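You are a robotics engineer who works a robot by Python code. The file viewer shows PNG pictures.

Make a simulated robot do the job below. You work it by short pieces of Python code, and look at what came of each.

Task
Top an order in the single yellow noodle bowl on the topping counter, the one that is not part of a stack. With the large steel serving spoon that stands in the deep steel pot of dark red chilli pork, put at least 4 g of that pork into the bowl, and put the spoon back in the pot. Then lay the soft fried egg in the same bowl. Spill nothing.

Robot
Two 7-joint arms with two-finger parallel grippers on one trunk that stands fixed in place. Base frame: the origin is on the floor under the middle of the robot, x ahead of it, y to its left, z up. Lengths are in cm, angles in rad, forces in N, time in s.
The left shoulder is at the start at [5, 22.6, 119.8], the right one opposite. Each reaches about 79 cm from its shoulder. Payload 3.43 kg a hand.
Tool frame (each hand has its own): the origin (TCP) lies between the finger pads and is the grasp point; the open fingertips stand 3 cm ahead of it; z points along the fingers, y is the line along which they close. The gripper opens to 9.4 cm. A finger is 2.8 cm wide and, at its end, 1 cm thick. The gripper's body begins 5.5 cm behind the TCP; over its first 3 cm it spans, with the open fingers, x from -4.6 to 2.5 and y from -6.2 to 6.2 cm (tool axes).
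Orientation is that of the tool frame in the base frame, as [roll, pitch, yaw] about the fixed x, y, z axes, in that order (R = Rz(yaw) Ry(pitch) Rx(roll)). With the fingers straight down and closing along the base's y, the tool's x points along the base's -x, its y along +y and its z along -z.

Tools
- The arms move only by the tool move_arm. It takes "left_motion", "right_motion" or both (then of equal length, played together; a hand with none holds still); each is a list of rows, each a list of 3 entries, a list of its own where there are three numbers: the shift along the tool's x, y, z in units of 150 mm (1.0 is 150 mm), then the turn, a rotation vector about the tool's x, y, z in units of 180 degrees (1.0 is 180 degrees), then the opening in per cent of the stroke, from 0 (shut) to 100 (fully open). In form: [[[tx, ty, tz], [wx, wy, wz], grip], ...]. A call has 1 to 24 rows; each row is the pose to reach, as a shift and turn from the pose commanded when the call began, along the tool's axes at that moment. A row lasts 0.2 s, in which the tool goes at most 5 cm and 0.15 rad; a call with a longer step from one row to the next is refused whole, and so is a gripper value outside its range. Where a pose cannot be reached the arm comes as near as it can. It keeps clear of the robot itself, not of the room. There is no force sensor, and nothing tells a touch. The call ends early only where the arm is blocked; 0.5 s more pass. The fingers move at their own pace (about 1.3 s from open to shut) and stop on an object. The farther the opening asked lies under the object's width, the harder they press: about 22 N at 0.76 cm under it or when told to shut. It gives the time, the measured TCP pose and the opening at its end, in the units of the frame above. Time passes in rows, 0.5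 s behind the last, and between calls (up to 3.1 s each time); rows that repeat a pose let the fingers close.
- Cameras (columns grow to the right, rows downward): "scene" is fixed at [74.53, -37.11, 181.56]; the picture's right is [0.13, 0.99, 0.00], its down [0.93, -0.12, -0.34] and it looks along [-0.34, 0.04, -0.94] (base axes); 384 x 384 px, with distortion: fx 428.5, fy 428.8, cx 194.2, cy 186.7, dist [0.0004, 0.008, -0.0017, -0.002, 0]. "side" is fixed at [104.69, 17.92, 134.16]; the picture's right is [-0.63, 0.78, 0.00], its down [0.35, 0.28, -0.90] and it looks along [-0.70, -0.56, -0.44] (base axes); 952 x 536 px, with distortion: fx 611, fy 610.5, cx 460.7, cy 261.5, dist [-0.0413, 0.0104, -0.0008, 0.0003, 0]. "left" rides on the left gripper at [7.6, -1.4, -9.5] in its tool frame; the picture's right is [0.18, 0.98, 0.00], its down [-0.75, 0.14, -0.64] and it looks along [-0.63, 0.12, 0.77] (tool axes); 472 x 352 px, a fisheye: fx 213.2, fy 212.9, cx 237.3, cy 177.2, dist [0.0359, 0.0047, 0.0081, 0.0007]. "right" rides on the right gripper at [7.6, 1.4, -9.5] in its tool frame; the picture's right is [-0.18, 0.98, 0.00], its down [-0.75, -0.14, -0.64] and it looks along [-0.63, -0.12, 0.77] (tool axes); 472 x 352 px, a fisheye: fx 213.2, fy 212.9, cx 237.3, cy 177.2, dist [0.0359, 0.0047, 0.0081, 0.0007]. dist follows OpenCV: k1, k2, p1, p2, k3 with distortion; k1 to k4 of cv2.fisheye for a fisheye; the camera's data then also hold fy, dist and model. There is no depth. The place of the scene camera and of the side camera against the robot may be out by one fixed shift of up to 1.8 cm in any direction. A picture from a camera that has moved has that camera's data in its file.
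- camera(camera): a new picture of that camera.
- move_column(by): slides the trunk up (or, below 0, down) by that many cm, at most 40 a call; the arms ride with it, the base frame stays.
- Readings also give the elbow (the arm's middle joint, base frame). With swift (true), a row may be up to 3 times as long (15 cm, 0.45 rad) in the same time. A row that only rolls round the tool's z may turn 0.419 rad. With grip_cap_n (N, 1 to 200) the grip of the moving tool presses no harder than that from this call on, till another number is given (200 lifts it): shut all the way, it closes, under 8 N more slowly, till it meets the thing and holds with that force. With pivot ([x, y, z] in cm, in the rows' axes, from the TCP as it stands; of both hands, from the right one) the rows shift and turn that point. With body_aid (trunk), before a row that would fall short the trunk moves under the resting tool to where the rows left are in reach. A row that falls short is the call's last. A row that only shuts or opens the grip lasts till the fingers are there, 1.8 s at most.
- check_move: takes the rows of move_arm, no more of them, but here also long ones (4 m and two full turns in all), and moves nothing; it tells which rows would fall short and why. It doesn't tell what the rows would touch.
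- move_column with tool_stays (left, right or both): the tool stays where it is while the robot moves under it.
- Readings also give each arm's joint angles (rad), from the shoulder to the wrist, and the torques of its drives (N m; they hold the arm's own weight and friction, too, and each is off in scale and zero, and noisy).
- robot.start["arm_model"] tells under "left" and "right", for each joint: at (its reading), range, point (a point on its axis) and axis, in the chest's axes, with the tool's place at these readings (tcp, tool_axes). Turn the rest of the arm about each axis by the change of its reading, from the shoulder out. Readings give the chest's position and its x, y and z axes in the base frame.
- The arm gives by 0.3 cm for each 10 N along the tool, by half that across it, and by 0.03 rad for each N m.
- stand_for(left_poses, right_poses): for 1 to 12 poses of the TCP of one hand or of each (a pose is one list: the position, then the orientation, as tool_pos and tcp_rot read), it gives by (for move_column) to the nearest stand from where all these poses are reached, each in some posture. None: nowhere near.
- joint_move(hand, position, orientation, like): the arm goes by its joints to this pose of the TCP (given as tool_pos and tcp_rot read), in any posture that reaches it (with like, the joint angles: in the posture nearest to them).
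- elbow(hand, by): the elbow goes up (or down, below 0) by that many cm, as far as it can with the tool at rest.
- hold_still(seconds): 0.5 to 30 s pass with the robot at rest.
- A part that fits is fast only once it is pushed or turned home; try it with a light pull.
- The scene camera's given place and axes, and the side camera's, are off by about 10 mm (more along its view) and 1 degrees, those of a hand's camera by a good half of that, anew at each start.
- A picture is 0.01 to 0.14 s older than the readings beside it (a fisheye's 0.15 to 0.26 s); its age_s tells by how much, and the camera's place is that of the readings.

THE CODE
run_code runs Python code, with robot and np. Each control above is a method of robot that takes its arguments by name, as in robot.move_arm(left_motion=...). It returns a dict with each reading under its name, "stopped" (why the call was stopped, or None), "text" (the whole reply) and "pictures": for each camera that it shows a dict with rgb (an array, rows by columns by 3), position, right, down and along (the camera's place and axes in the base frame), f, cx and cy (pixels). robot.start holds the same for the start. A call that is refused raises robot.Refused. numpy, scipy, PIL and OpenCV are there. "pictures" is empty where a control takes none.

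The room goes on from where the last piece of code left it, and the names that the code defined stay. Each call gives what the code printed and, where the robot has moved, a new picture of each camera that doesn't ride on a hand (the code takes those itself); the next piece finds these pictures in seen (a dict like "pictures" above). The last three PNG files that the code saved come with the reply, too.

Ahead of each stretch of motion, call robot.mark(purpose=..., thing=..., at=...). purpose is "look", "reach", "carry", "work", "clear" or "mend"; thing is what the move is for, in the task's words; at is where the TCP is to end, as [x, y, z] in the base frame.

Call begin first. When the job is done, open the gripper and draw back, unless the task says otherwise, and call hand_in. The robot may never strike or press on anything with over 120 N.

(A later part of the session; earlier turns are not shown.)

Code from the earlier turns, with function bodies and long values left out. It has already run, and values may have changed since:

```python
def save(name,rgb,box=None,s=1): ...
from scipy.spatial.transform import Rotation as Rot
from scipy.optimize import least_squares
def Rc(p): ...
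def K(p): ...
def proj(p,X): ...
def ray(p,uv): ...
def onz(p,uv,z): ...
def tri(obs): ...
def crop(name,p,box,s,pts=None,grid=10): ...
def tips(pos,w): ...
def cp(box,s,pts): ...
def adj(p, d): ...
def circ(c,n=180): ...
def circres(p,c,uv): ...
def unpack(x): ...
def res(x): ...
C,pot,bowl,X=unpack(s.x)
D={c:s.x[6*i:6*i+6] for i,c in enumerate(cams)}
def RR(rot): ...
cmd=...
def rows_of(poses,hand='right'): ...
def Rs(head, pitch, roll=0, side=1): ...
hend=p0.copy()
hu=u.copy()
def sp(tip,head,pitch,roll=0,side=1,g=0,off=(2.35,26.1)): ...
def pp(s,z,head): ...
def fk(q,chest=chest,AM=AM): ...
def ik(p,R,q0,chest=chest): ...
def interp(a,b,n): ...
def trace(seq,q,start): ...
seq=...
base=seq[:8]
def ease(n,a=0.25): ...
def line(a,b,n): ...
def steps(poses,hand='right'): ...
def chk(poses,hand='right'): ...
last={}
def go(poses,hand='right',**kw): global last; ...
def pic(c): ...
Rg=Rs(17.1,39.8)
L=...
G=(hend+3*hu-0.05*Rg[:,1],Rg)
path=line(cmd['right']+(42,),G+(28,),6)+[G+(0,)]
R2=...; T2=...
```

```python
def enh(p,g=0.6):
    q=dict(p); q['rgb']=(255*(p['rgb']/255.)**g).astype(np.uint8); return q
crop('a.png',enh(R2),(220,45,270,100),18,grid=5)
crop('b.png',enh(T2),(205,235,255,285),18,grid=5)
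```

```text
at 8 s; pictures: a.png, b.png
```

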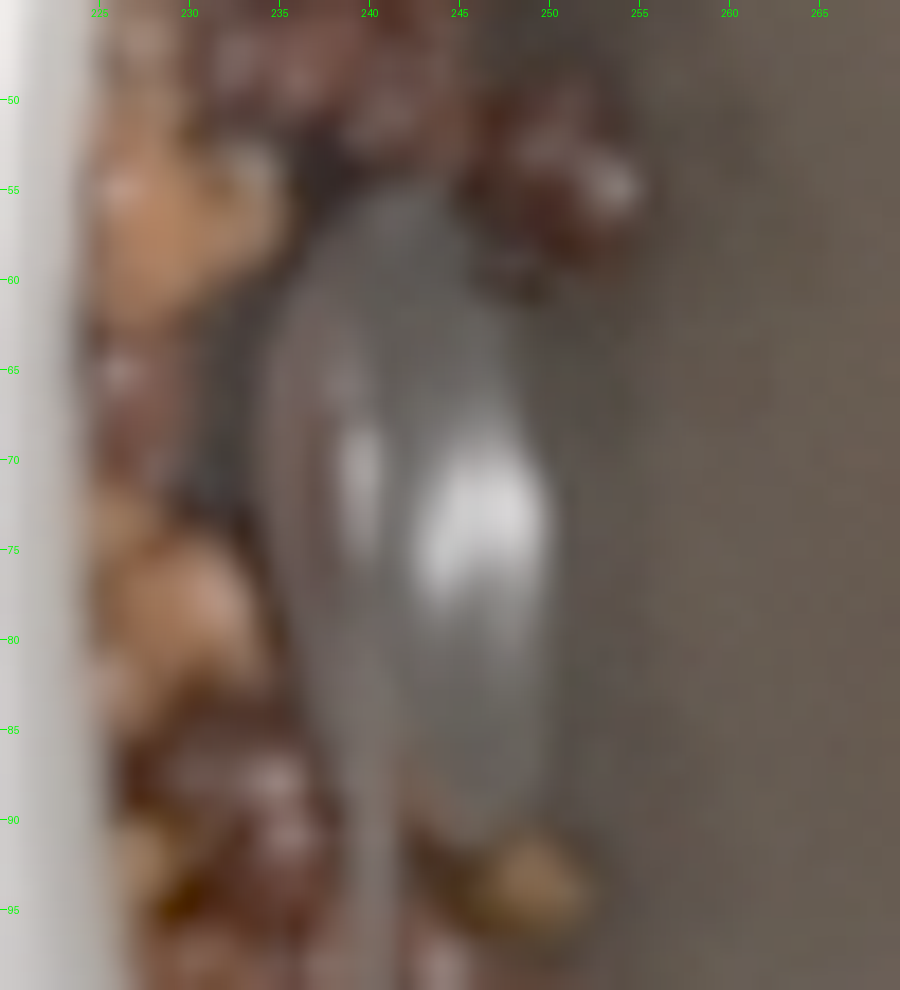

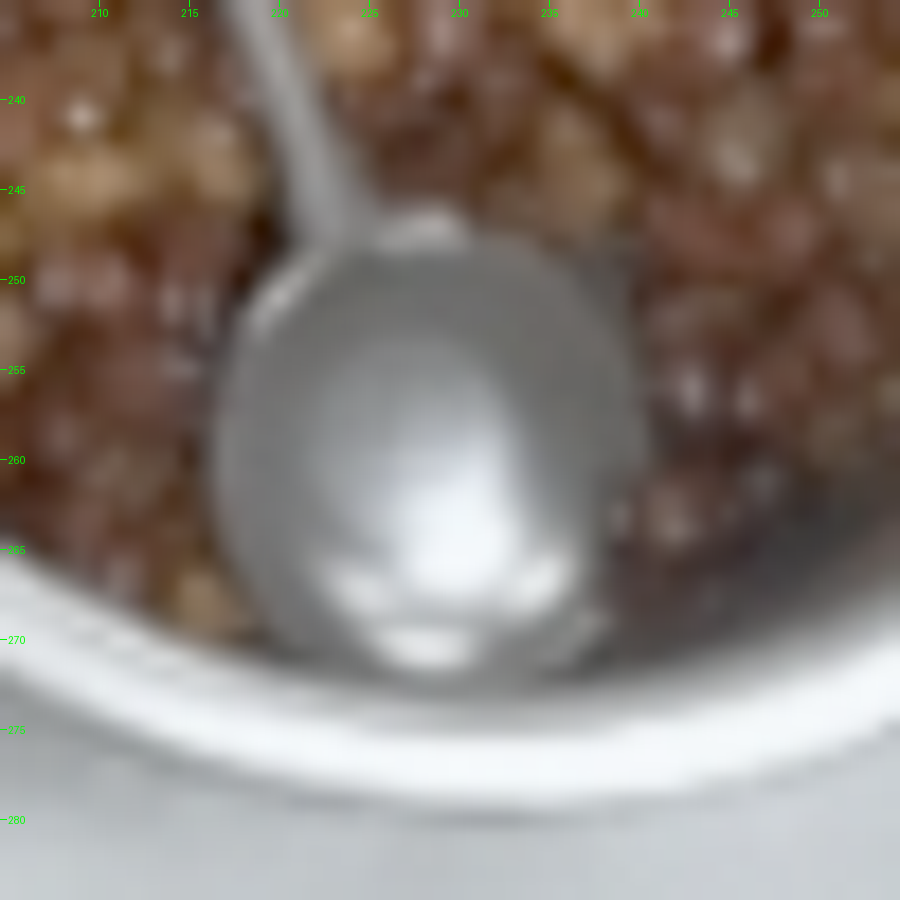

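```python
oR=cp((220,45),18,[(410,185),(465,230),(510,350),(550,520),(553,650),(540,790),(480,845),(420,790),(385,700),(365,450),(365,280)])
oT=cp((205,235),18,[(350,240),(270,290),(222,380),(215,480),(245,590),(300,660),(600,635),(650,460),(630,350),(570,270),(470,228)])
pm=np.array(last['right_tool_pos']);Rm=RR(last['right_tcp_rot'])
def ell(x,n=360):
    a=np.linspace(0,2*np.pi,n,endpoint=False)
    Rb=Rot.from_euler('zx',[x[4],-x[3]]).as_matrix()
    return x[:3]+np.c_[x[5]*np.cos(a),0*a,x[6]*np.sin(a)]@Rb.T
def f(x):
    W=pm+ell(x,1500)@Rm.T; r=[]
    for p,o in ((R2,oR),(T2,oT)):
        uv=proj(p,W); r+=[np.min(np.linalg.norm(uv-k,axis=1)) for k in o]
    return np.array(r)
s_=least_squares(f,[0,1,23.5,0.3,0,2.8,3.3],diff_step=1e-3,x_scale=[1,1,1,.2,.2,1,1]); sb=s_.x; print(sb,np.degrees(sb[3:5]),s_.fun)
E=ell(sb,4); print('tool',E); W=pm+E@Rm.T; print('world',W, np.linalg.norm(W[:,:2]-pot[:2],axis=1))
```

```text
[ 0.002  0.85  23.588  0.243  0.009  2.91   3.227] [13.896  0.535] [0.922 0.913 0.615 0.221 0.268 0.763 0.472 0.666 0.716 0.402 0.148 0.325 0.192 0.449 0.7   0.422 0.151 0.532 0.229 0.672 0.679 0.06 ]
tool [[ 2.912  0.876 23.582]
 [ 0.002  1.624 26.72 ]
 [-2.908  0.823 23.595]
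 [ 0.002  0.075 20.456]]
world [[ 57.106 -23.359  82.388]
 [ 60.731 -25.273  80.947]
 [ 58.81  -28.924  82.31 ]
 [ 55.185 -27.01   83.752]] [4.997 8.066 6.946 2.847]
at 8 s; pictures: none, as the robot has not moved
```

```python
from scipy.interpolate import PchipInterpolator as PC
TIP=np.array([0,1.62,26.72]); CEN=np.array([0,0.85,23.6])
Rb=Rot.from_euler('x',-np.radians(14)).as_matrix()
aa,bb=np.meshgrid(np.linspace(0,2*np.pi,24,endpoint=False),np.linspace(0,np.pi/2,7))
bowlpts=CEN+np.c_[(2.95*np.cos(aa)*np.cos(bb)).ravel(),(-1.55*np.sin(bb)).ravel(),(3.25*np.sin(aa)*np.cos(bb)).ravel()]@Rb.T
handpts=np.array([[x,-0.25,z] for z in np.arange(3,20.5,0.25) for x in(-.6,.6)]+[[x,-1.3,z] for z in np.arange(0,3.1,.5) for x in(-1.4,1.4)]+[[x,-2,z] for z in np.arange(-5.5,0.1,.5) for x in(-1.4,1.4)]+[[x,-6.2,z] for z in (-5.5,-8.5) for x in(-4.6,2.5)])
def dist_prof(W,c,prof):
    rz=np.c_[np.linalg.norm(W[:,:2]-c[:2],axis=1),W[:,2]]; best=np.full(len(W),1e9); sg=np.ones(len(W))
    for a,b in zip(prof[:-1],prof[1:]):
        a=np.array(a);d=np.array(b)-a;t=np.clip((rz-a)@d/(d@d),0,1);v=rz-a-t[:,None]*d;n=np.linalg.norm(v,axis=1)
        m=n<best; best[m]=n[m]; sg[m]=np.sign(v@np.array([-d[1],d[0]]))[m]
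    return (best*sg).min()
potprof=[(0,80.45),(7.2,80.45),(8.2,81.1),(8.7,82.5),(10.05,92.6),(10.4,93.1),(11.0,93.1),(11.4,92.7),(11.4,80)]
bowlprof=[(0,81.2),(4,81.2),(6.5,82.3),(8.2,84.5),(8.9,87),(9.0,88.9),(9.45,88.9),(9.45,80)]
def clear(p,R,c=pot,prof=potprof): return round(dist_prof(p+bowlpts@R.T,c,prof),2),round(dist_prof(p+handpts@R.T,c,prof),2)
def spline(keys,ref,g=0):
    # keys: row index, x,y,z of ref point, heading, pitch, roll
    k=np.array(keys,float); f=PC(k[:,0],k[:,1:]); out=[]
    for i in range(int(k[0,0])+1,int(k[-1,0])+1):
        v=f(i); R=Rs(v[3],v[4],v[5]); out.append((v[:3]-R@ref,R,g))
    return out
H=45
def kp(i,s,z,th,H=H): return [i,*pp(s,z,H),H,th,0]
t0=cmd['right'][0]+cmd['right'][1]@TIP
keys=[[0,*t0,17.1,39.8,0],[3,*(t0+[-0.8,-0.1,4.2]),19,41,0],[6,56.2,-25.6,87.3,29,51,0],kp(11,-3.6,86.6,72),
      kp(14,-2.7,83.3,70),kp(17,-0.7,81.3,63),kp(20,2.5,81.0,53.5),kp(23,5.5,81.1,46),kp(25,6.9,81.8,42),kp(28,7.5,84.3,35),kp(31,7.7,88,25.5),kp(34,7.5,92.3,17),kp(37,6.5,95.8,14),kp(38,6.4,96,14)]
scoop=spline(keys,TIP)
for i,(p,R,g) in enumerate(scoop): print(i+1,np.round(p,1),np.round(p+R@TIP,1),clear(p,R))
chk(scoop[:24]); chk(scoop[1::2])
```

```text
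1 [ 40.  -31.8  98.4] [ 60.5 -25.4  82.5] (np.float64(0.65), np.float64(1.3))
2 [ 39.9 -32.  100. ] [ 60.2 -25.4  83.9] (np.float64(1.13), np.float64(2.3))
3 [ 39.8 -32.4 101.4] [ 59.8 -25.5  85.1] (np.float64(1.64), np.float64(3.07))
4 [ 39.8 -33.  103.1] [ 59.  -25.5  86.1] (np.float64(2.55), np.float64(3.81))
5 [ 40.  -33.8 105.3] [ 57.6 -25.5  86.9] (np.float64(3.82), np.float64(4.45))
6 [ 40.4 -34.4 107. ] [ 56.2 -25.6  87.3] (np.float64(4.83), np.float64(4.68))
7 [ 41.  -34.8 108.4] [ 54.8 -25.9  87.3] (np.float64(5.18), np.float64(4.5))
8 [ 41.7 -35.2 109.8] [ 53.2 -26.6  87.2] (np.float64(4.61), np.float64(4.0))
9 [ 42.5 -35.3 110.9] [ 51.7 -27.3  87. ] (np.float64(3.62), np.float64(3.33))
10 [ 43.  -35.2 111.5] [ 50.6 -28.   86.8] (np.float64(2.73), np.float64(2.7))
11 [ 43.2 -35.1 111.5] [ 50.1 -28.2  86.6] (np.float64(2.33), np.float64(2.39))
12 [ 43.2 -35.1 110.7] [ 50.2 -28.1  85.8] (np.float64(2.34), np.float64(2.24))
13 [ 43.2 -35.1 109.2] [ 50.5 -27.9  84.5] (np.float64(2.45), np.float64(2.01))
14 [ 43.2 -35.1 107.9] [ 50.8 -27.6  83.3] (np.float64(2.63), np.float64(1.84))
15 [ 43.1 -35.3 106.7] [ 51.1 -27.2  82.5] (np.float64(1.83), np.float64(1.68))
16 [ 42.8 -35.5 105.4] [ 51.6 -26.7  81.7] (np.float64(1.08), np.float64(1.45))
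17 [ 42.6 -35.8 104.4] [ 52.2 -26.2  81.3] (np.float64(0.65), np.float64(1.32))
18 [ 42.4 -35.9 103.5] [ 52.9 -25.5  81.1] (np.float64(0.45), np.float64(1.31))
19 [ 42.3 -36.  102.5] [ 53.7 -24.7  81. ] (np.float64(0.29), np.float64(1.31))
20 [ 42.3 -36.1 101.5] [ 54.4 -23.9  81. ] (np.float64(0.21), np.float64(1.29))
21 [ 42.4 -36.  100.7] [ 55.2 -23.2  81. ] (np.float64(0.19), np.float64(1.29))
22 [ 42.5 -35.8  99.9] [ 55.9 -22.4  81. ] (np.float64(0.19), np.float64(1.29))
23 [ 42.6 -35.7  99.2] [ 56.6 -21.8  81.1] (np.float64(0.21), np.float64(1.22))
24 [ 42.8 -35.6  98.7] [ 57.1 -21.2  81.3] (np.float64(0.41), np.float64(1.27))
25 [ 42.7 -35.6  98.5] [ 57.6 -20.8  81.8] (np.float64(0.82), np.float64(1.3))
26 [ 42.5 -35.8  98.3] [ 57.7 -20.6  82.4] (np.float64(1.38), np.float64(1.19))
27 [ 42.2 -36.1  98.3] [ 57.9 -20.5  83.3] (np.float64(1.39), np.float64(1.19))
28 [ 41.8 -36.5  98.3] [ 58.  -20.4  84.3] (np.float64(1.39), np.float64(1.18))
29 [ 41.4 -36.9  98.2] [ 58.  -20.3  85.4] (np.float64(1.44), np.float64(1.14))
30 [ 41.  -37.4  98.1] [ 58.1 -20.2  86.7] (np.float64(1.54), np.float64(1.16))
31 [ 40.6 -37.8  98. ] [ 58.1 -20.2  88. ] (np.float64(1.68), np.float64(1.31))
32 [ 40.2 -38.2  98.1] [ 58.1 -20.2  89.4] (np.float64(1.9), np.float64(1.58))
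33 [ 39.8 -38.5  98.2] [ 58.  -20.3  90.9] (np.float64(2.17), np.float64(1.97))
34 [ 39.6 -38.8  98.6] [ 58.  -20.4  92.3] (np.float64(2.45), np.float64(2.6))
35 [ 39.3 -39.1  99.3] [ 57.8 -20.6  93.7] (np.float64(3.0), np.float64(3.44))
36 [ 38.9 -39.4 100.1] [ 57.5 -20.9  95. ] (np.float64(3.91), np.float64(4.3))
37 [ 38.7 -39.7 100.7] [ 57.3 -21.1  95.8] (np.float64(4.58), np.float64(4.83))
38 [ 38.6 -39.8 100.9] [ 57.2 -21.1  96. ] (np.float64(4.78), np.float64(5.0))
24 [2.361 0.121] every row is in reach
19 [4.184 0.224] every row is in reach
at 11 s; pictures: scene, side
```

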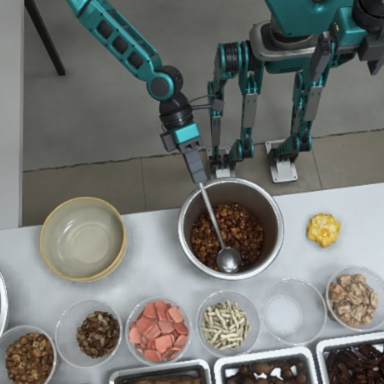

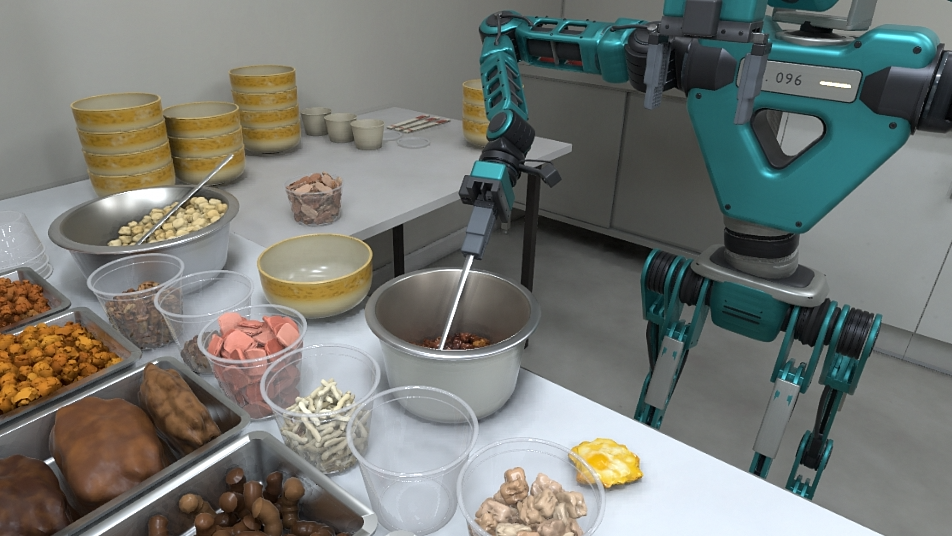

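```python
keys=[[0,*t0,17.1,39.8,0],[3,*(t0+[-0.8,-0.1,4.0]),19,41,0],[6,56.2,-25.6,87.3,29,51,0],kp(12,-3.6,86.6,72)]
path=spline(keys,TIP)
if chk(path):
    robot.mark(purpose='work',thing='dark red chilli pork',at=list(map(float,scoop[34][0])))
    go(path)
    R3=pic('right'); S3=pic('side'); T3=pic('scene')
    def spw(r): return np.array(r['right_tool_pos'])+ell(sb,16)@RR(r['right_tcp_rot']).T
    W=spw(last)
    crop('a.png',enh(R3),(160,0,320,160),6,proj(R3,W),grid=20)
    crop('b.png',S3,(350,150,550,400),4,proj(S3,W))
    crop('c.png',enh(T3),(150,130,300,290),6,proj(T3,W))
```

```text
12 [2.465 0.096] every row is in reach
t 17.7 stopped None pos [ 43.19 -35.1  111.71] err(tool) [ 0.037  0.082 -0.182] [ 0.004  0.002 -0.001] w 0.26 
 q [1.265, 1.292, -0.881, 1.848, -1.464, 1.67, -1.806] tau [13.42, 3.83, 6.14, -0.26, 0.08, -0.27, -0.03] chest [-0.09, -0.01, 120.0]
at 18 s; pictures: scene, side, a.png, b.png, c.png
```

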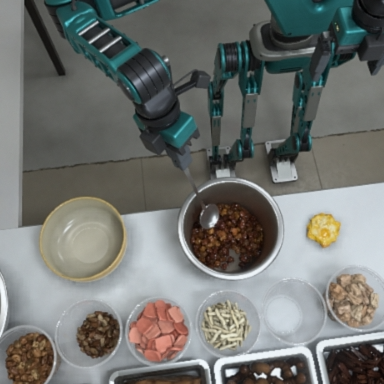

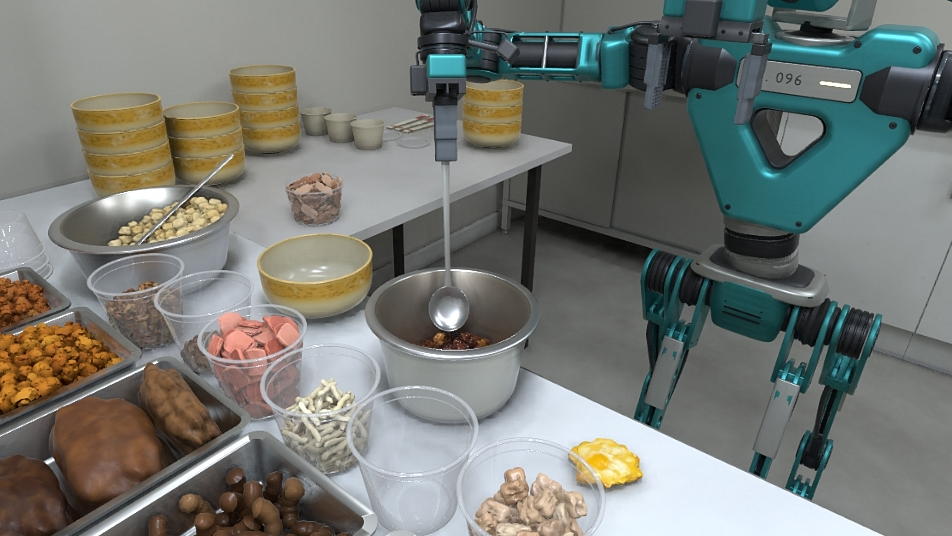

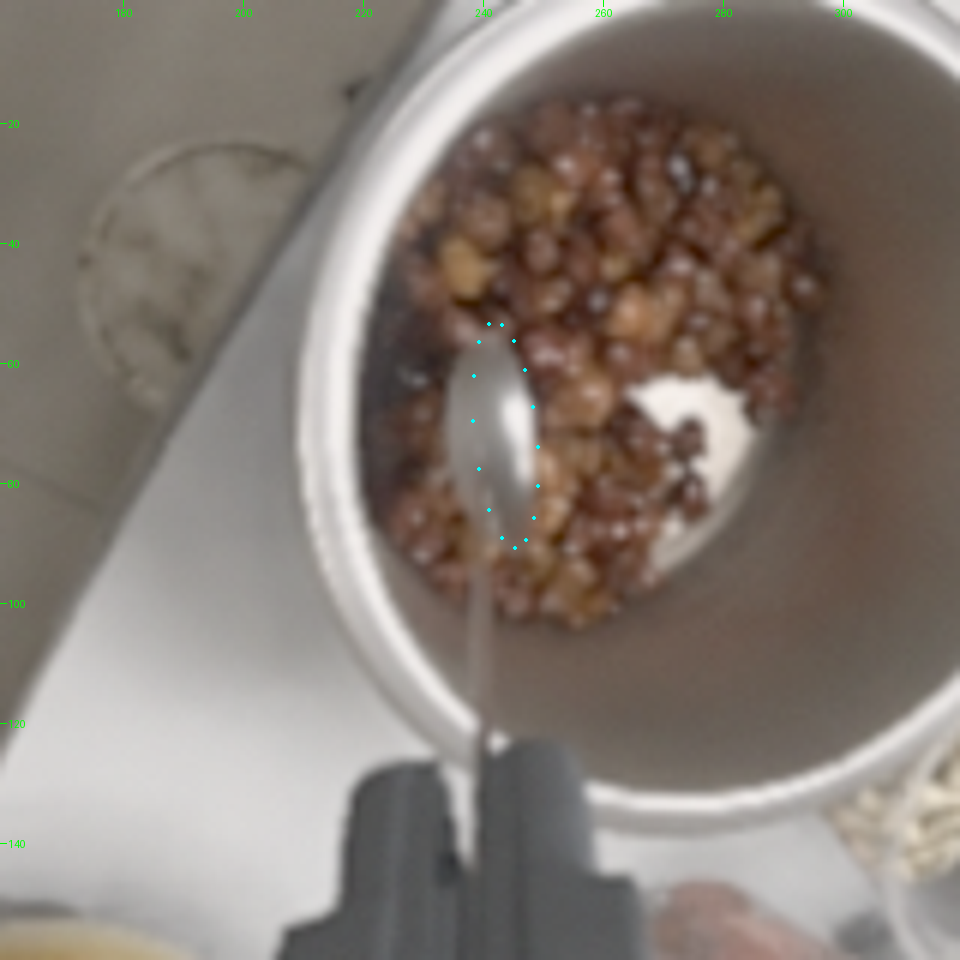

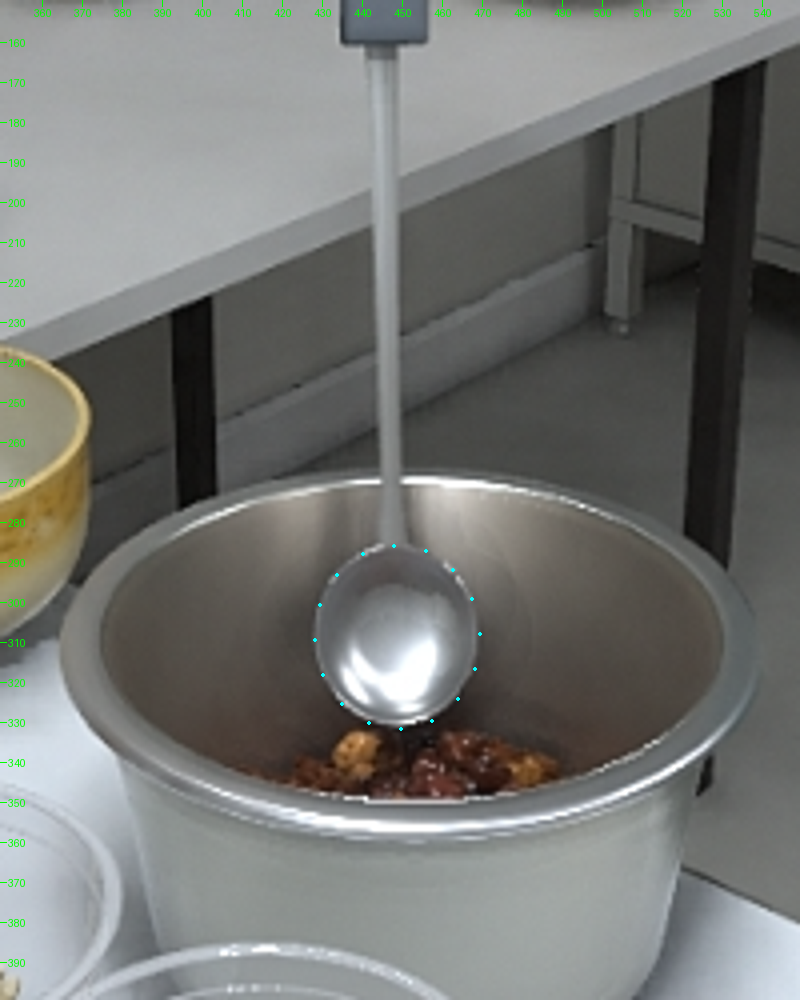

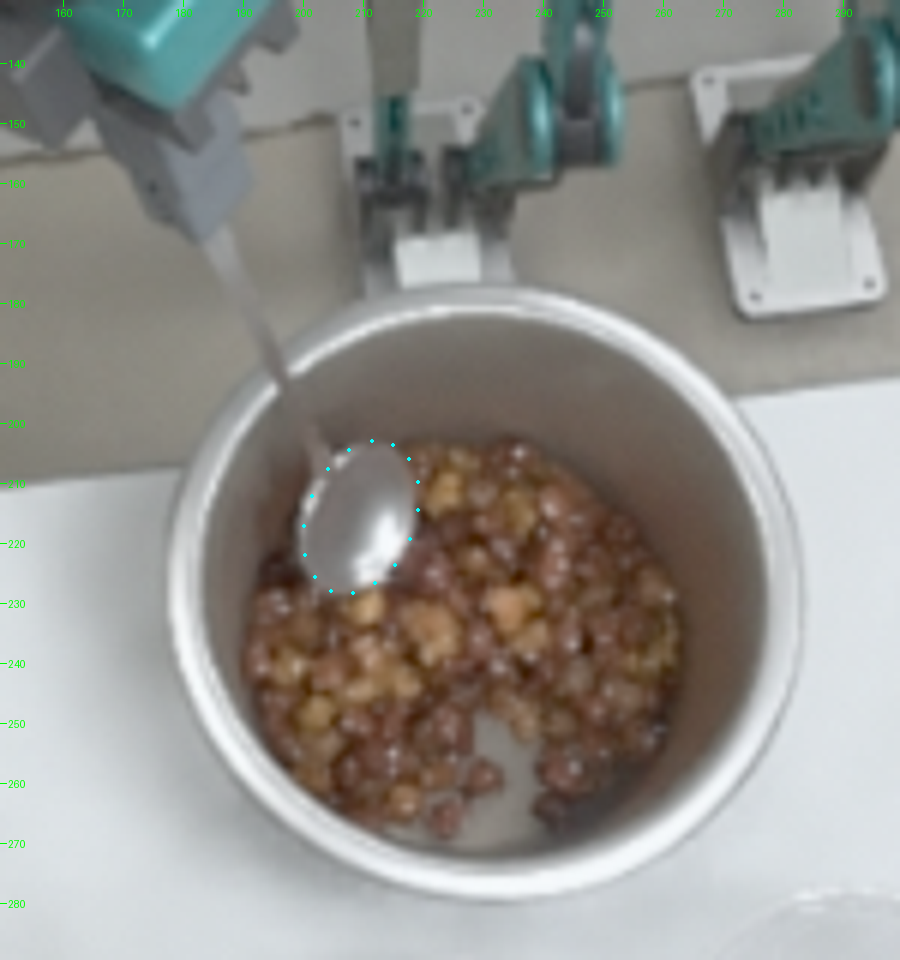

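```python
keys=[kp(0,-3.6,86.6,72,45),kp(3,-2.7,83.4,70,46),kp(6,-0.7,81.3,63,48),kp(9,2.4,81.0,53.8,50),kp(12,5.4,81.1,46,51),kp(14,6.9,81.8,42,51),kp(17,7.5,84.5,34.5,51),kp(20,7.7,88.5,24.5,50),kp(23,7.2,92.2,17,48),kp(24,7.0,92.7,16,47.5)]
path=spline(keys,TIP)
print([tuple(map(float,clear(p,R))) for p,R,g in path])
if chk(path):
    go(path)
    R4=pic('right'); S4=pic('side'); T4=pic('scene'); W=spw(last)
    crop('a.png',enh(R4),(190,20,300,130),8,proj(R4,W),grid=20)
    crop('b.png',S4,(350,200,550,430),5,proj(S4,W))
    crop('c.png',enh(T4),(150,160,300,290),7,proj(T4,W))
```

```text
[(2.34, 2.16), (2.45, 1.99), (2.64, 1.87), (1.9, 1.7), (1.1, 1.46), (0.65, 1.32), (0.45, 1.31), (0.3, 1.32), (0.22, 1.3), (0.19, 1.28), (0.19, 1.23), (0.21, 1.15), (0.41, 1.25), (0.82, 1.3), (1.39, 1.18), (1.4, 1.17), (1.42, 1.18), (1.49, 1.16), (1.6, 1.24), (1.75, 1.45), (2.02, 1.75), (2.4, 2.12), (2.74, 2.41), (3.0, 2.54)]
24 [1.378 0.062] every row is in reach
t 24.2 stopped None pos [ 39.57 -39.82  98.52] err(tool) [ 0.101 -0.031 -0.153] [ 0.001 -0.    -0.001] w 0.25 
 q [-0.281, 0.705, 0.595, 1.761, -1.204, 1.25, -2.756] tau [6.99, 12.5, 5.46, 4.08, 1.96, -0.38, -0.06] chest [0.03, 0.05, 119.72]
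at 25 s; pictures: scene, side, a.png, b.png, c.png
```

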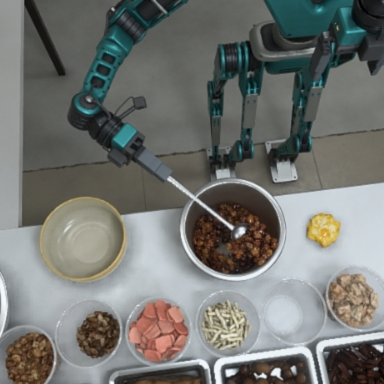

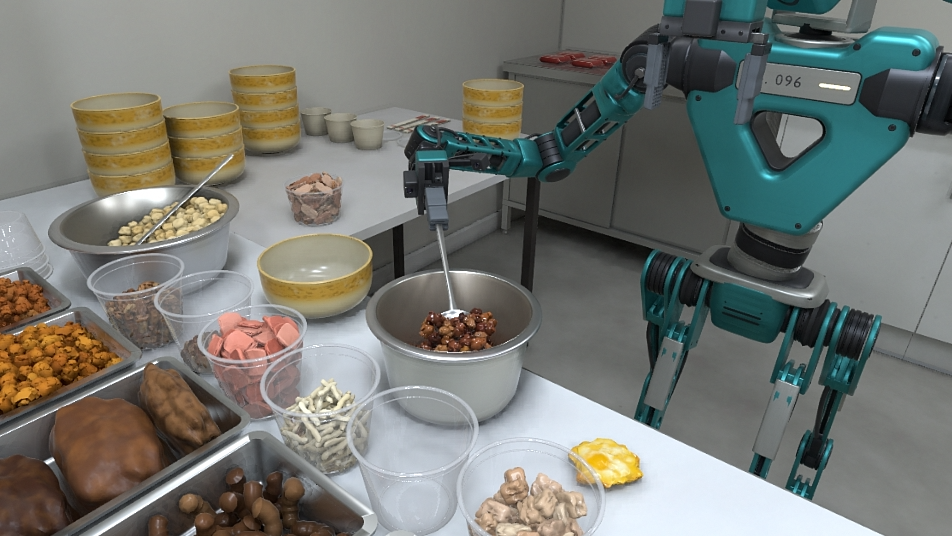

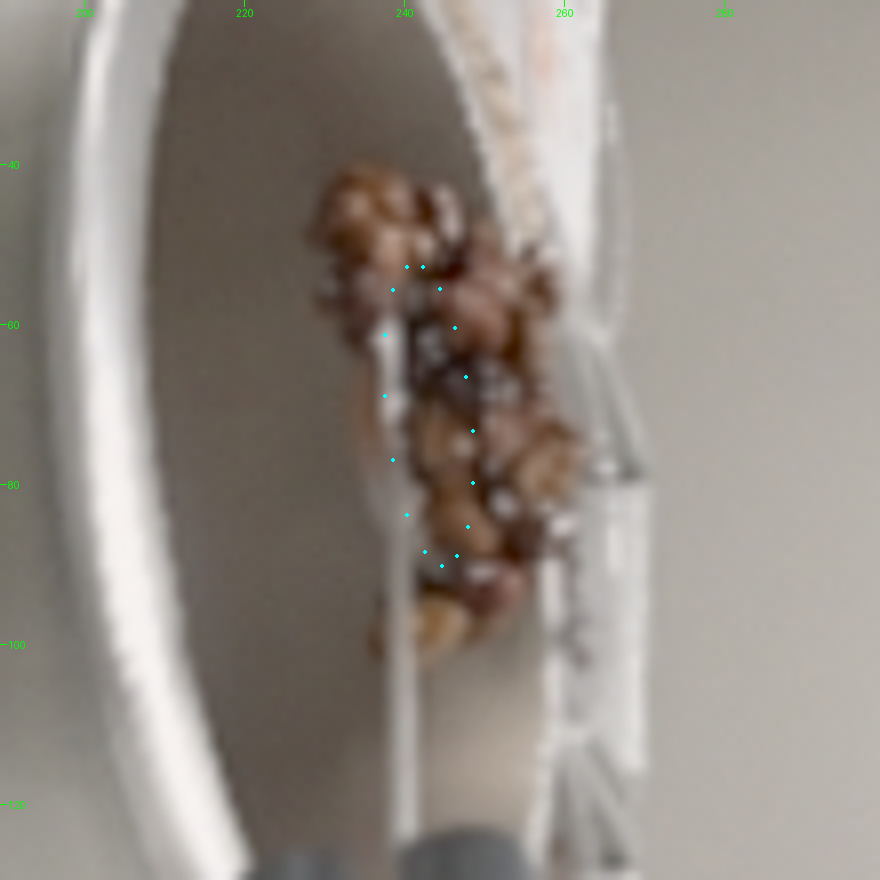

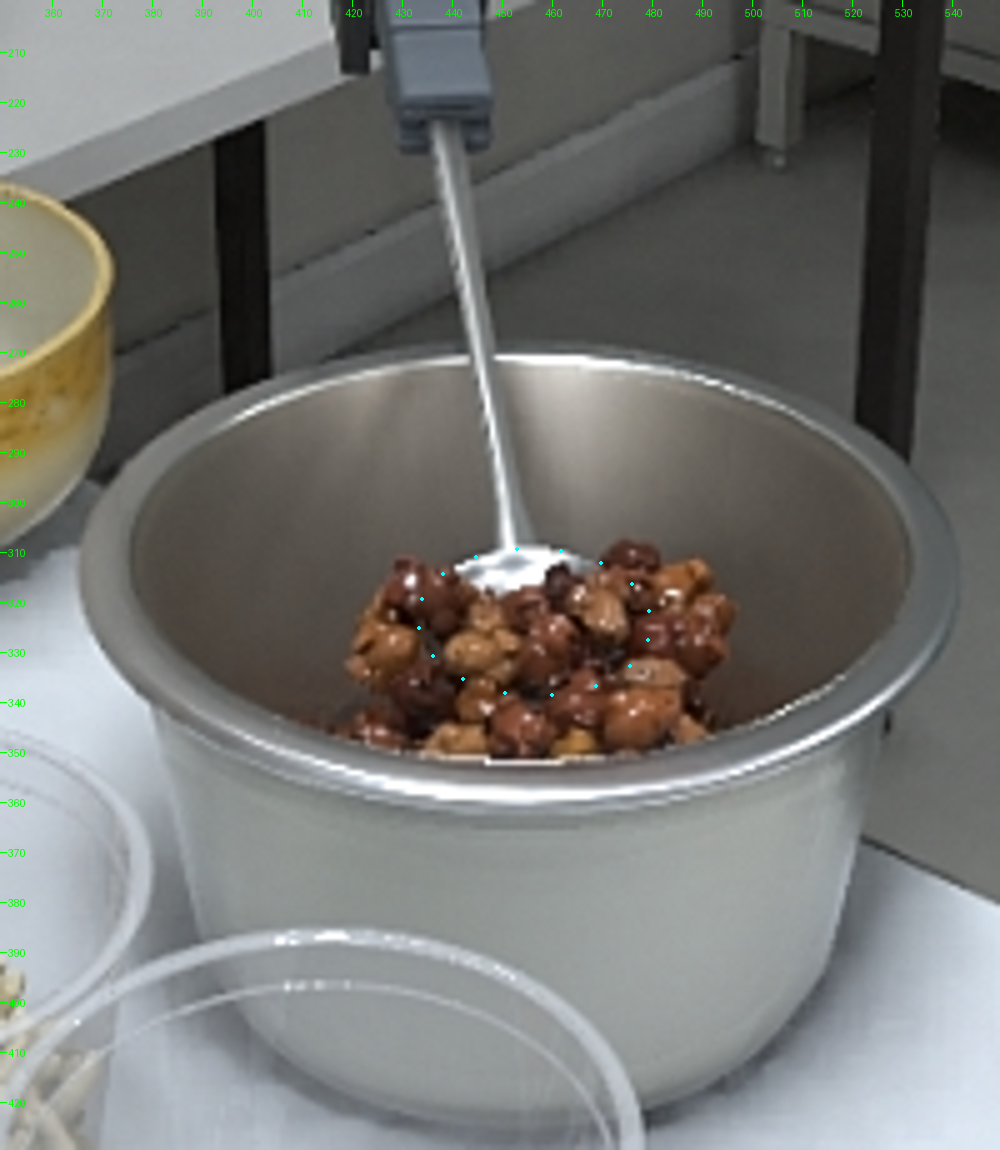

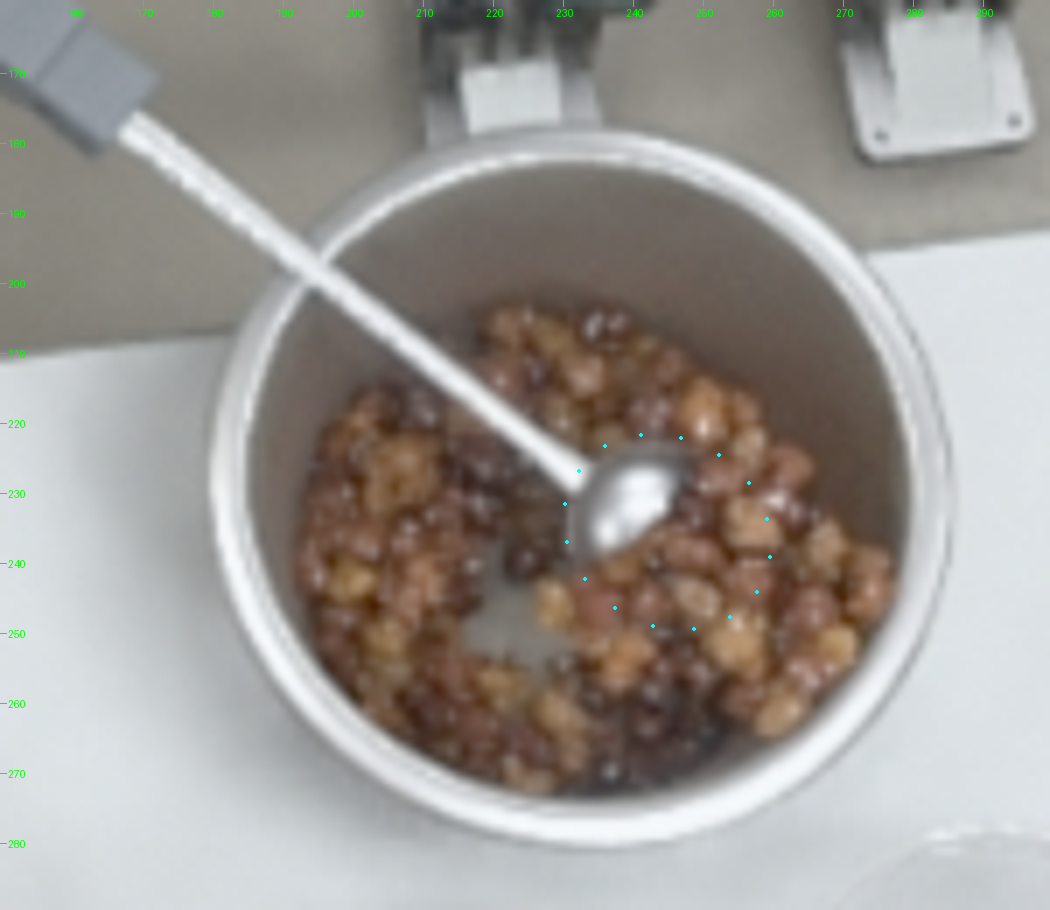

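```python
L4=pic('left'); S4b=pic('side'); T4b=pic('scene')
crop('a.png',enh(L4,0.7),(80,85,190,190),9,proj(L4,W),grid=20)
crop('b.png',enh(S4b,0.7),(405,295,510,360),11,proj(S4b,W))
crop('c.png',enh(T4b,0.7),(215,205,290,280),13,proj(T4b,W))
print(np.abs(S4b['rgb'][300:355,410:500].astype(int)-S4['rgb'][300:355,410:500]).mean())
```

```text
0.8361616161616162
at 25 s; pictures: a.png, b.png, c.png
```

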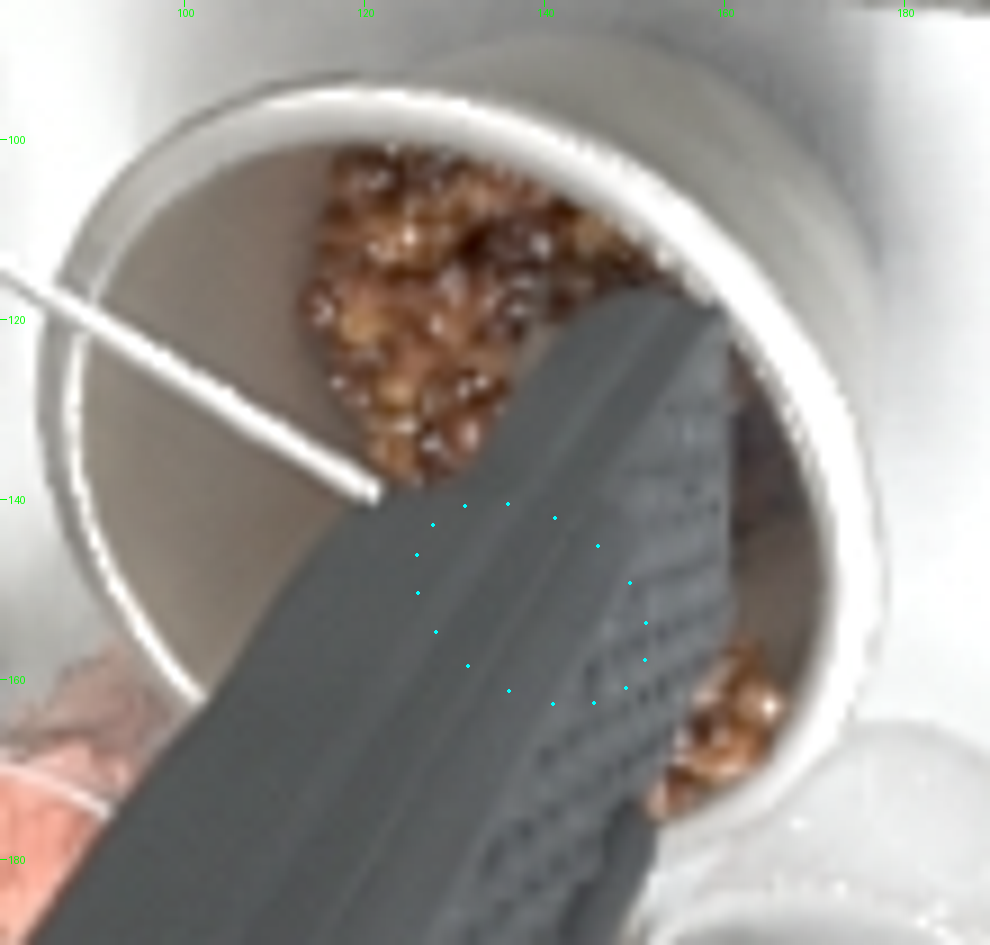

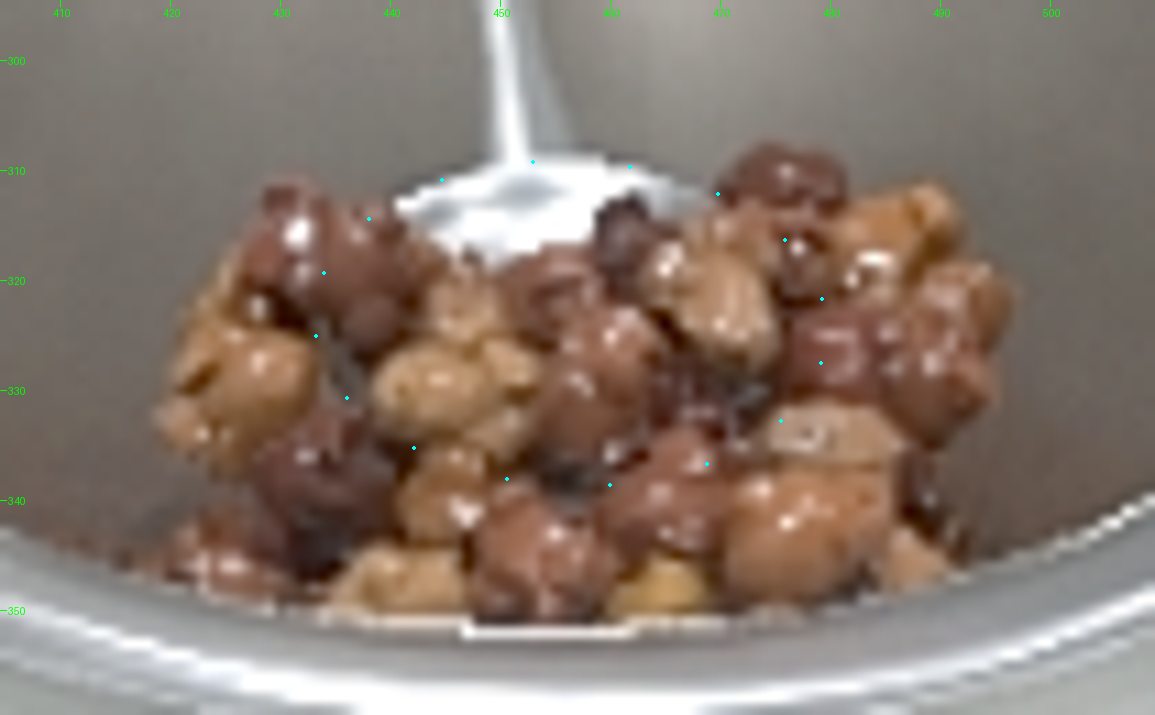

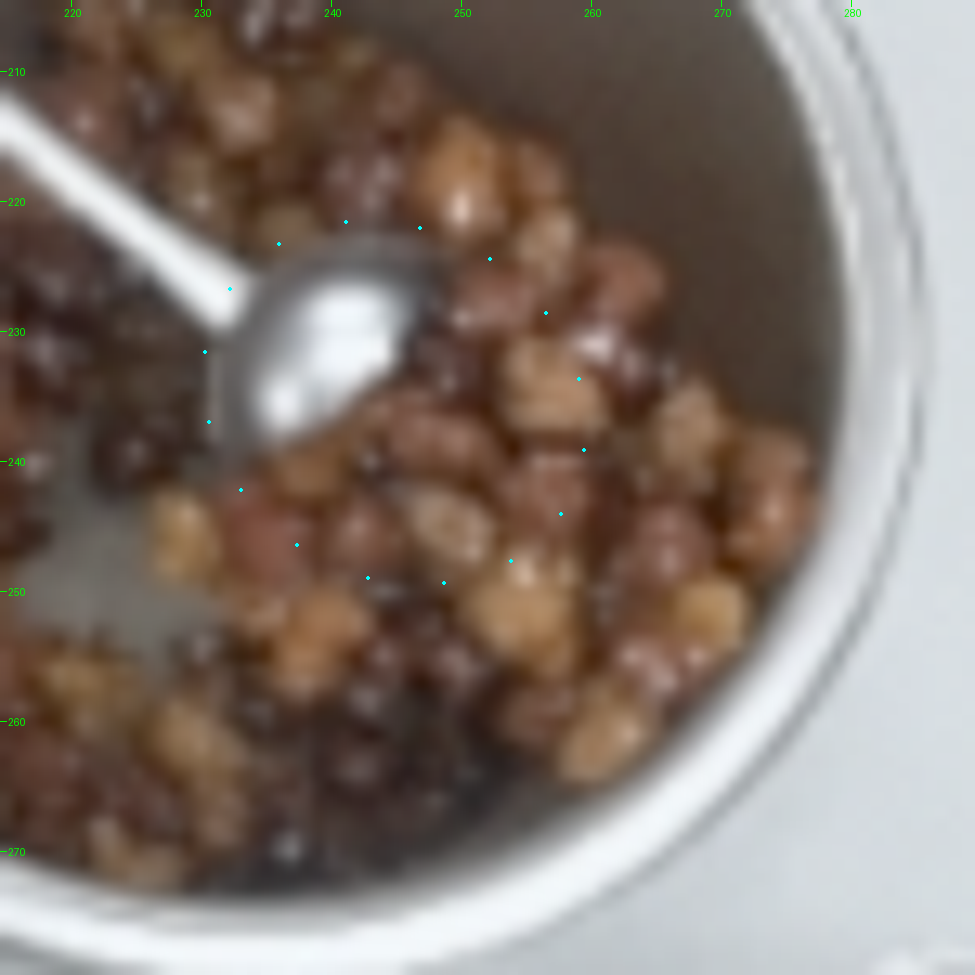

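```python
oT=cp((150,160),7,[(210,480),(240,350),(400,180),(580,127),(780,190),(900,310),(955,490),(900,690),(760,810),(580,846),(400,790),(260,650)])
oS=cp((350,200),5,[(80,570),(130,455),(250,380),(490,342),(700,368),(860,435),(959,565),(900,685),(750,775),(520,812),(300,782),(150,695)])
s_=least_squares(lambda x:np.r_[circres(T4,np.r_[x,pot[2:]],oT),circres(S4,np.r_[x,pot[2:]],oS)],pot[:2]); print(s_.x,pot)
pot0=pot.copy(); pot[:2]=s_.x
tn=cmd['right'][0]+cmd['right'][1]@TIP
keys=[[0,*tn,47.5,16,0],[1,*(tn+[-0.2,-0.22,0.03]),47.5,15.9,0],[6,*pp(3.0,93.3,46),46,14,0],[7,*pp(2.8,93.35,46),46,14,0]]
path=spline(keys,TIP)
print([tuple(map(float,clear(p,R))) for p,R,g in path])
def look():
    global R5,S5,T5,W
    R5=pic('right'); S5=pic('side'); T5=pic('scene'); W=spw(last)
    crop('a.png',enh(R5,.7),(190,20,300,130),8,proj(R5,W),grid=20)
    c=proj(S5,W).mean(0).astype(int); crop('b.png',enh(S5,.75),(c[0]-65,c[1]-40,c[0]+65,c[1]+50),9,proj(S5,W))
    c=proj(T5,W).mean(0).astype(int); crop('c.png',enh(T5,.7),(c[0]-55,c[1]-55,c[0]+55,c[1]+55),9,proj(T5,W))
if chk(path):
    robot.mark(purpose='work',thing='dark red chilli pork',at=list(map(float,path[-1][0])))
    go(path); look()
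```

```text
[ 52.913 -25.252] [ 52.674 -25.668  92.989  11.34 ]
[(3.76, 2.33), (4.3, 2.18), (5.06, 1.97), (5.87, 1.77), (6.59, 1.62), (6.62, 1.56), (6.43, 1.56)]
7 [0.879 0.012] every row is in reach
t 26.4 stopped None pos [ 36.51 -42.14  98.16] err(tool) [ 0.068 -0.086 -0.004] [-0.003  0.006  0.001] w 0.26 
 q [-0.363, 0.654, 0.717, 1.74, -1.141, 1.319, -2.826] tau [4.33, 13.64, 5.21, 4.54, 1.94, -0.36, 0.05] chest [0.03, 0.04, 119.72]
at 26 s; pictures: scene, side, a.png, b.png, c.png
```

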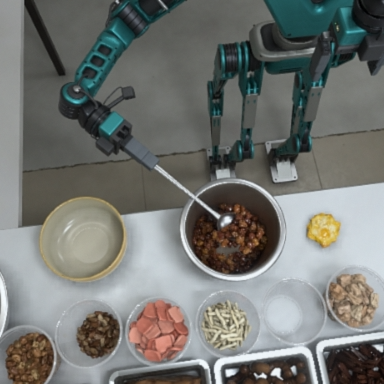

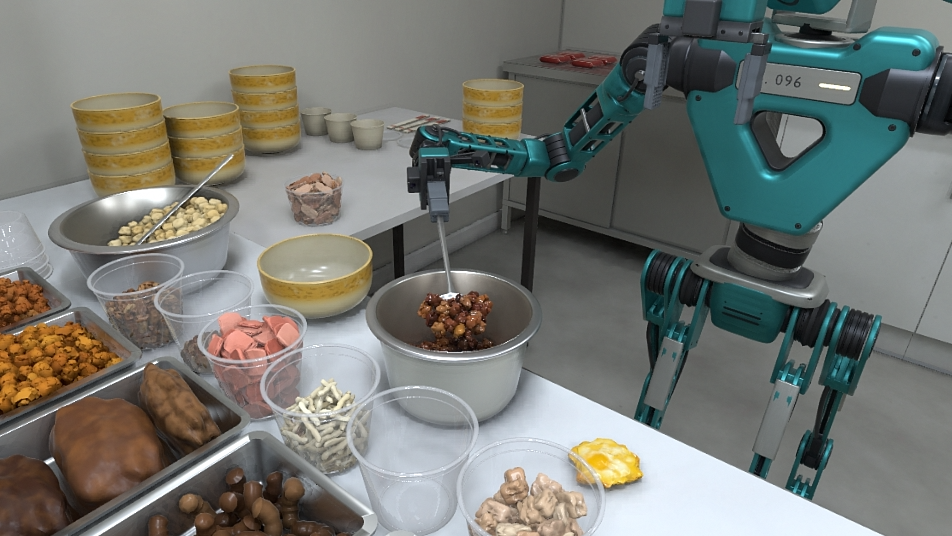

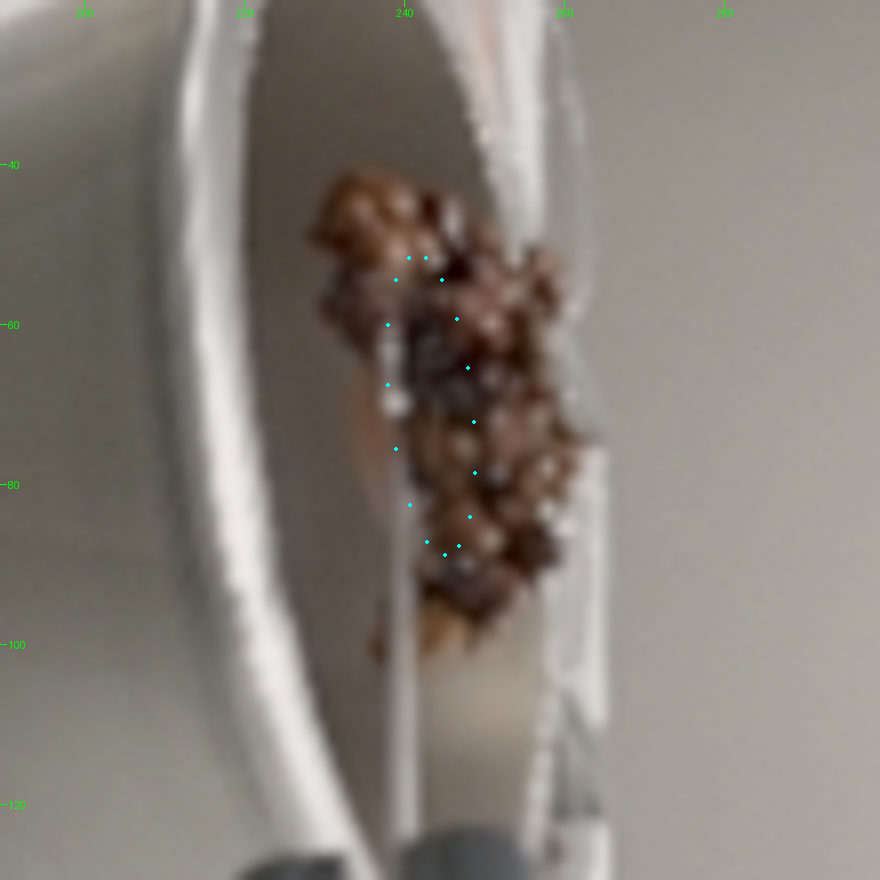

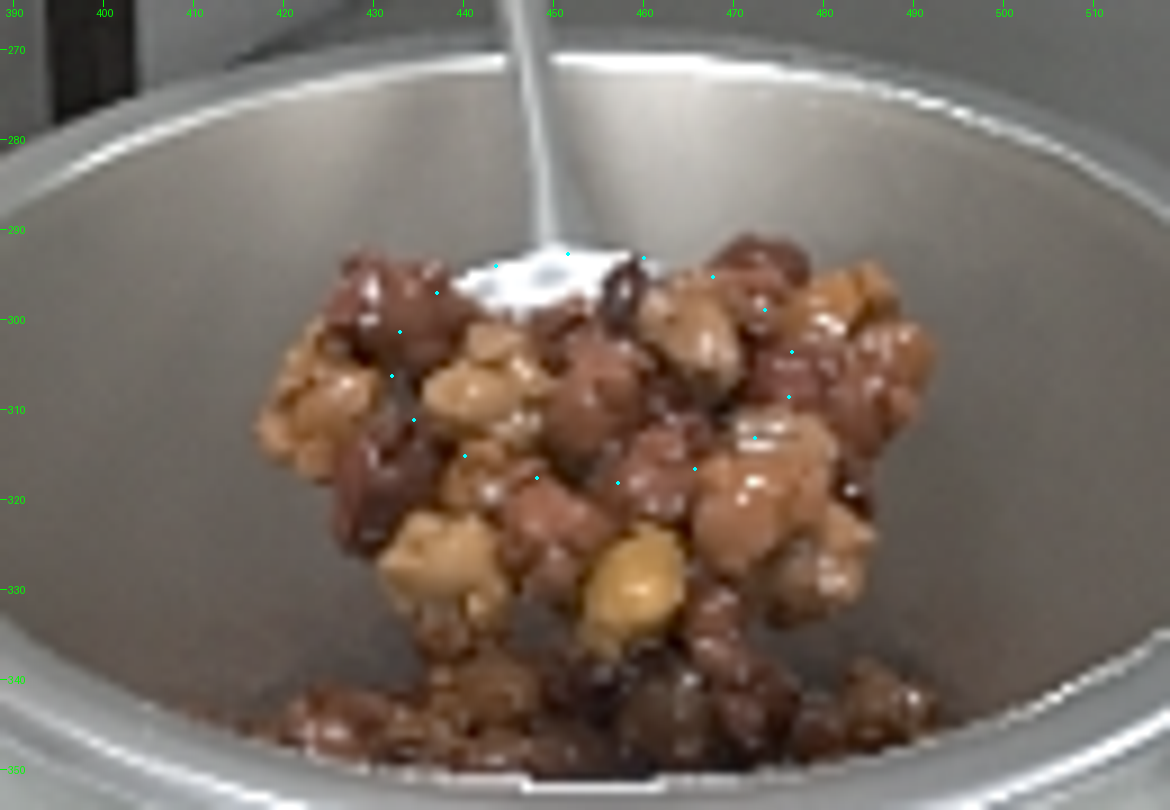

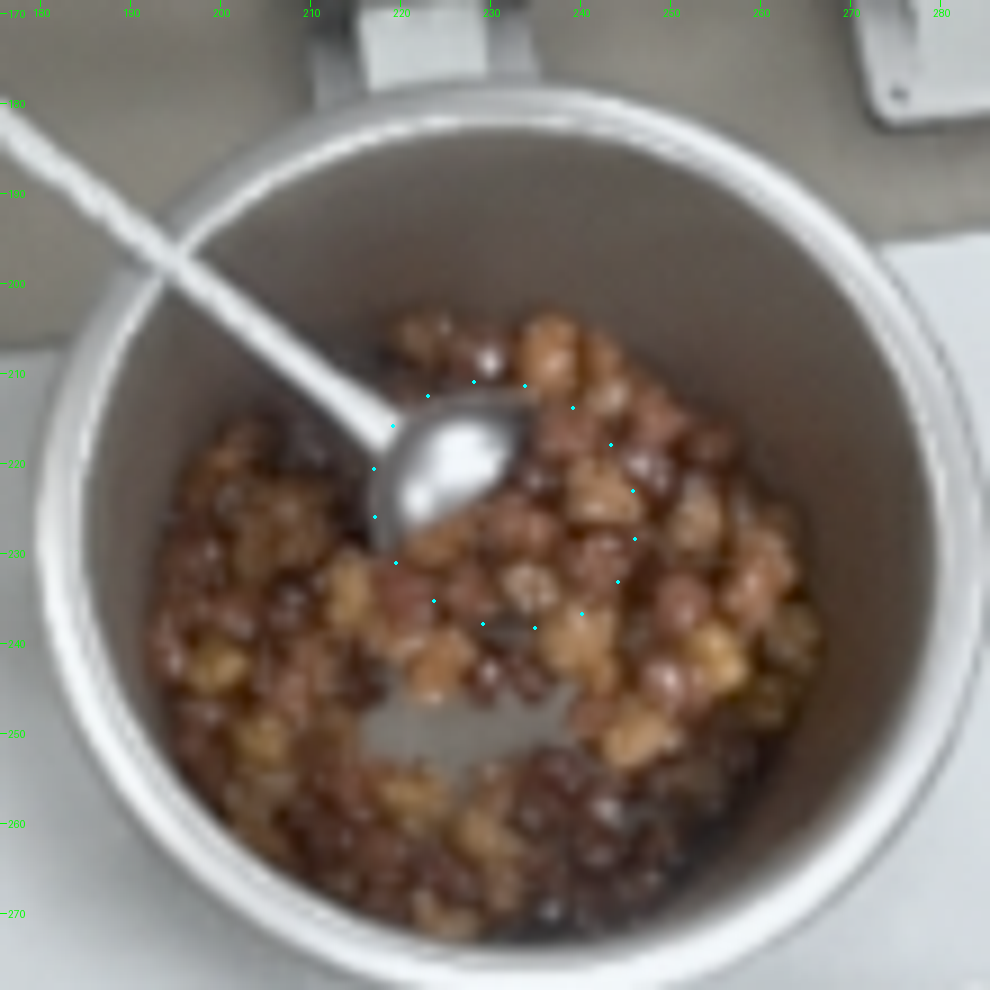

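```python
R5a=R5
p_,R_=cmd['right']
path=[(p_+[0,0,dz],R_,0) for dz in (1.0,3.2,0.2,3.2,0.2,3.2,0.6,0.8)]
if chk(path):
    go(path); look()
```

```text
8 [3. 0.] every row is in reach
t 28.3 stopped None pos [ 36.48 -42.13  99.22] err(tool) [ 0.097  0.163 -0.08 ] [-0.004  0.005  0.001] w 0.26 
 q [-0.361, 0.663, 0.733, 1.761, -1.141, 1.323, -2.794] tau [4.31, 13.87, 4.91, 4.47, 1.75, -0.55, 0.05] chest [0.02, 0.06, 119.72]
at 28 s; pictures: scene, side, a.png, b.png, c.png
```

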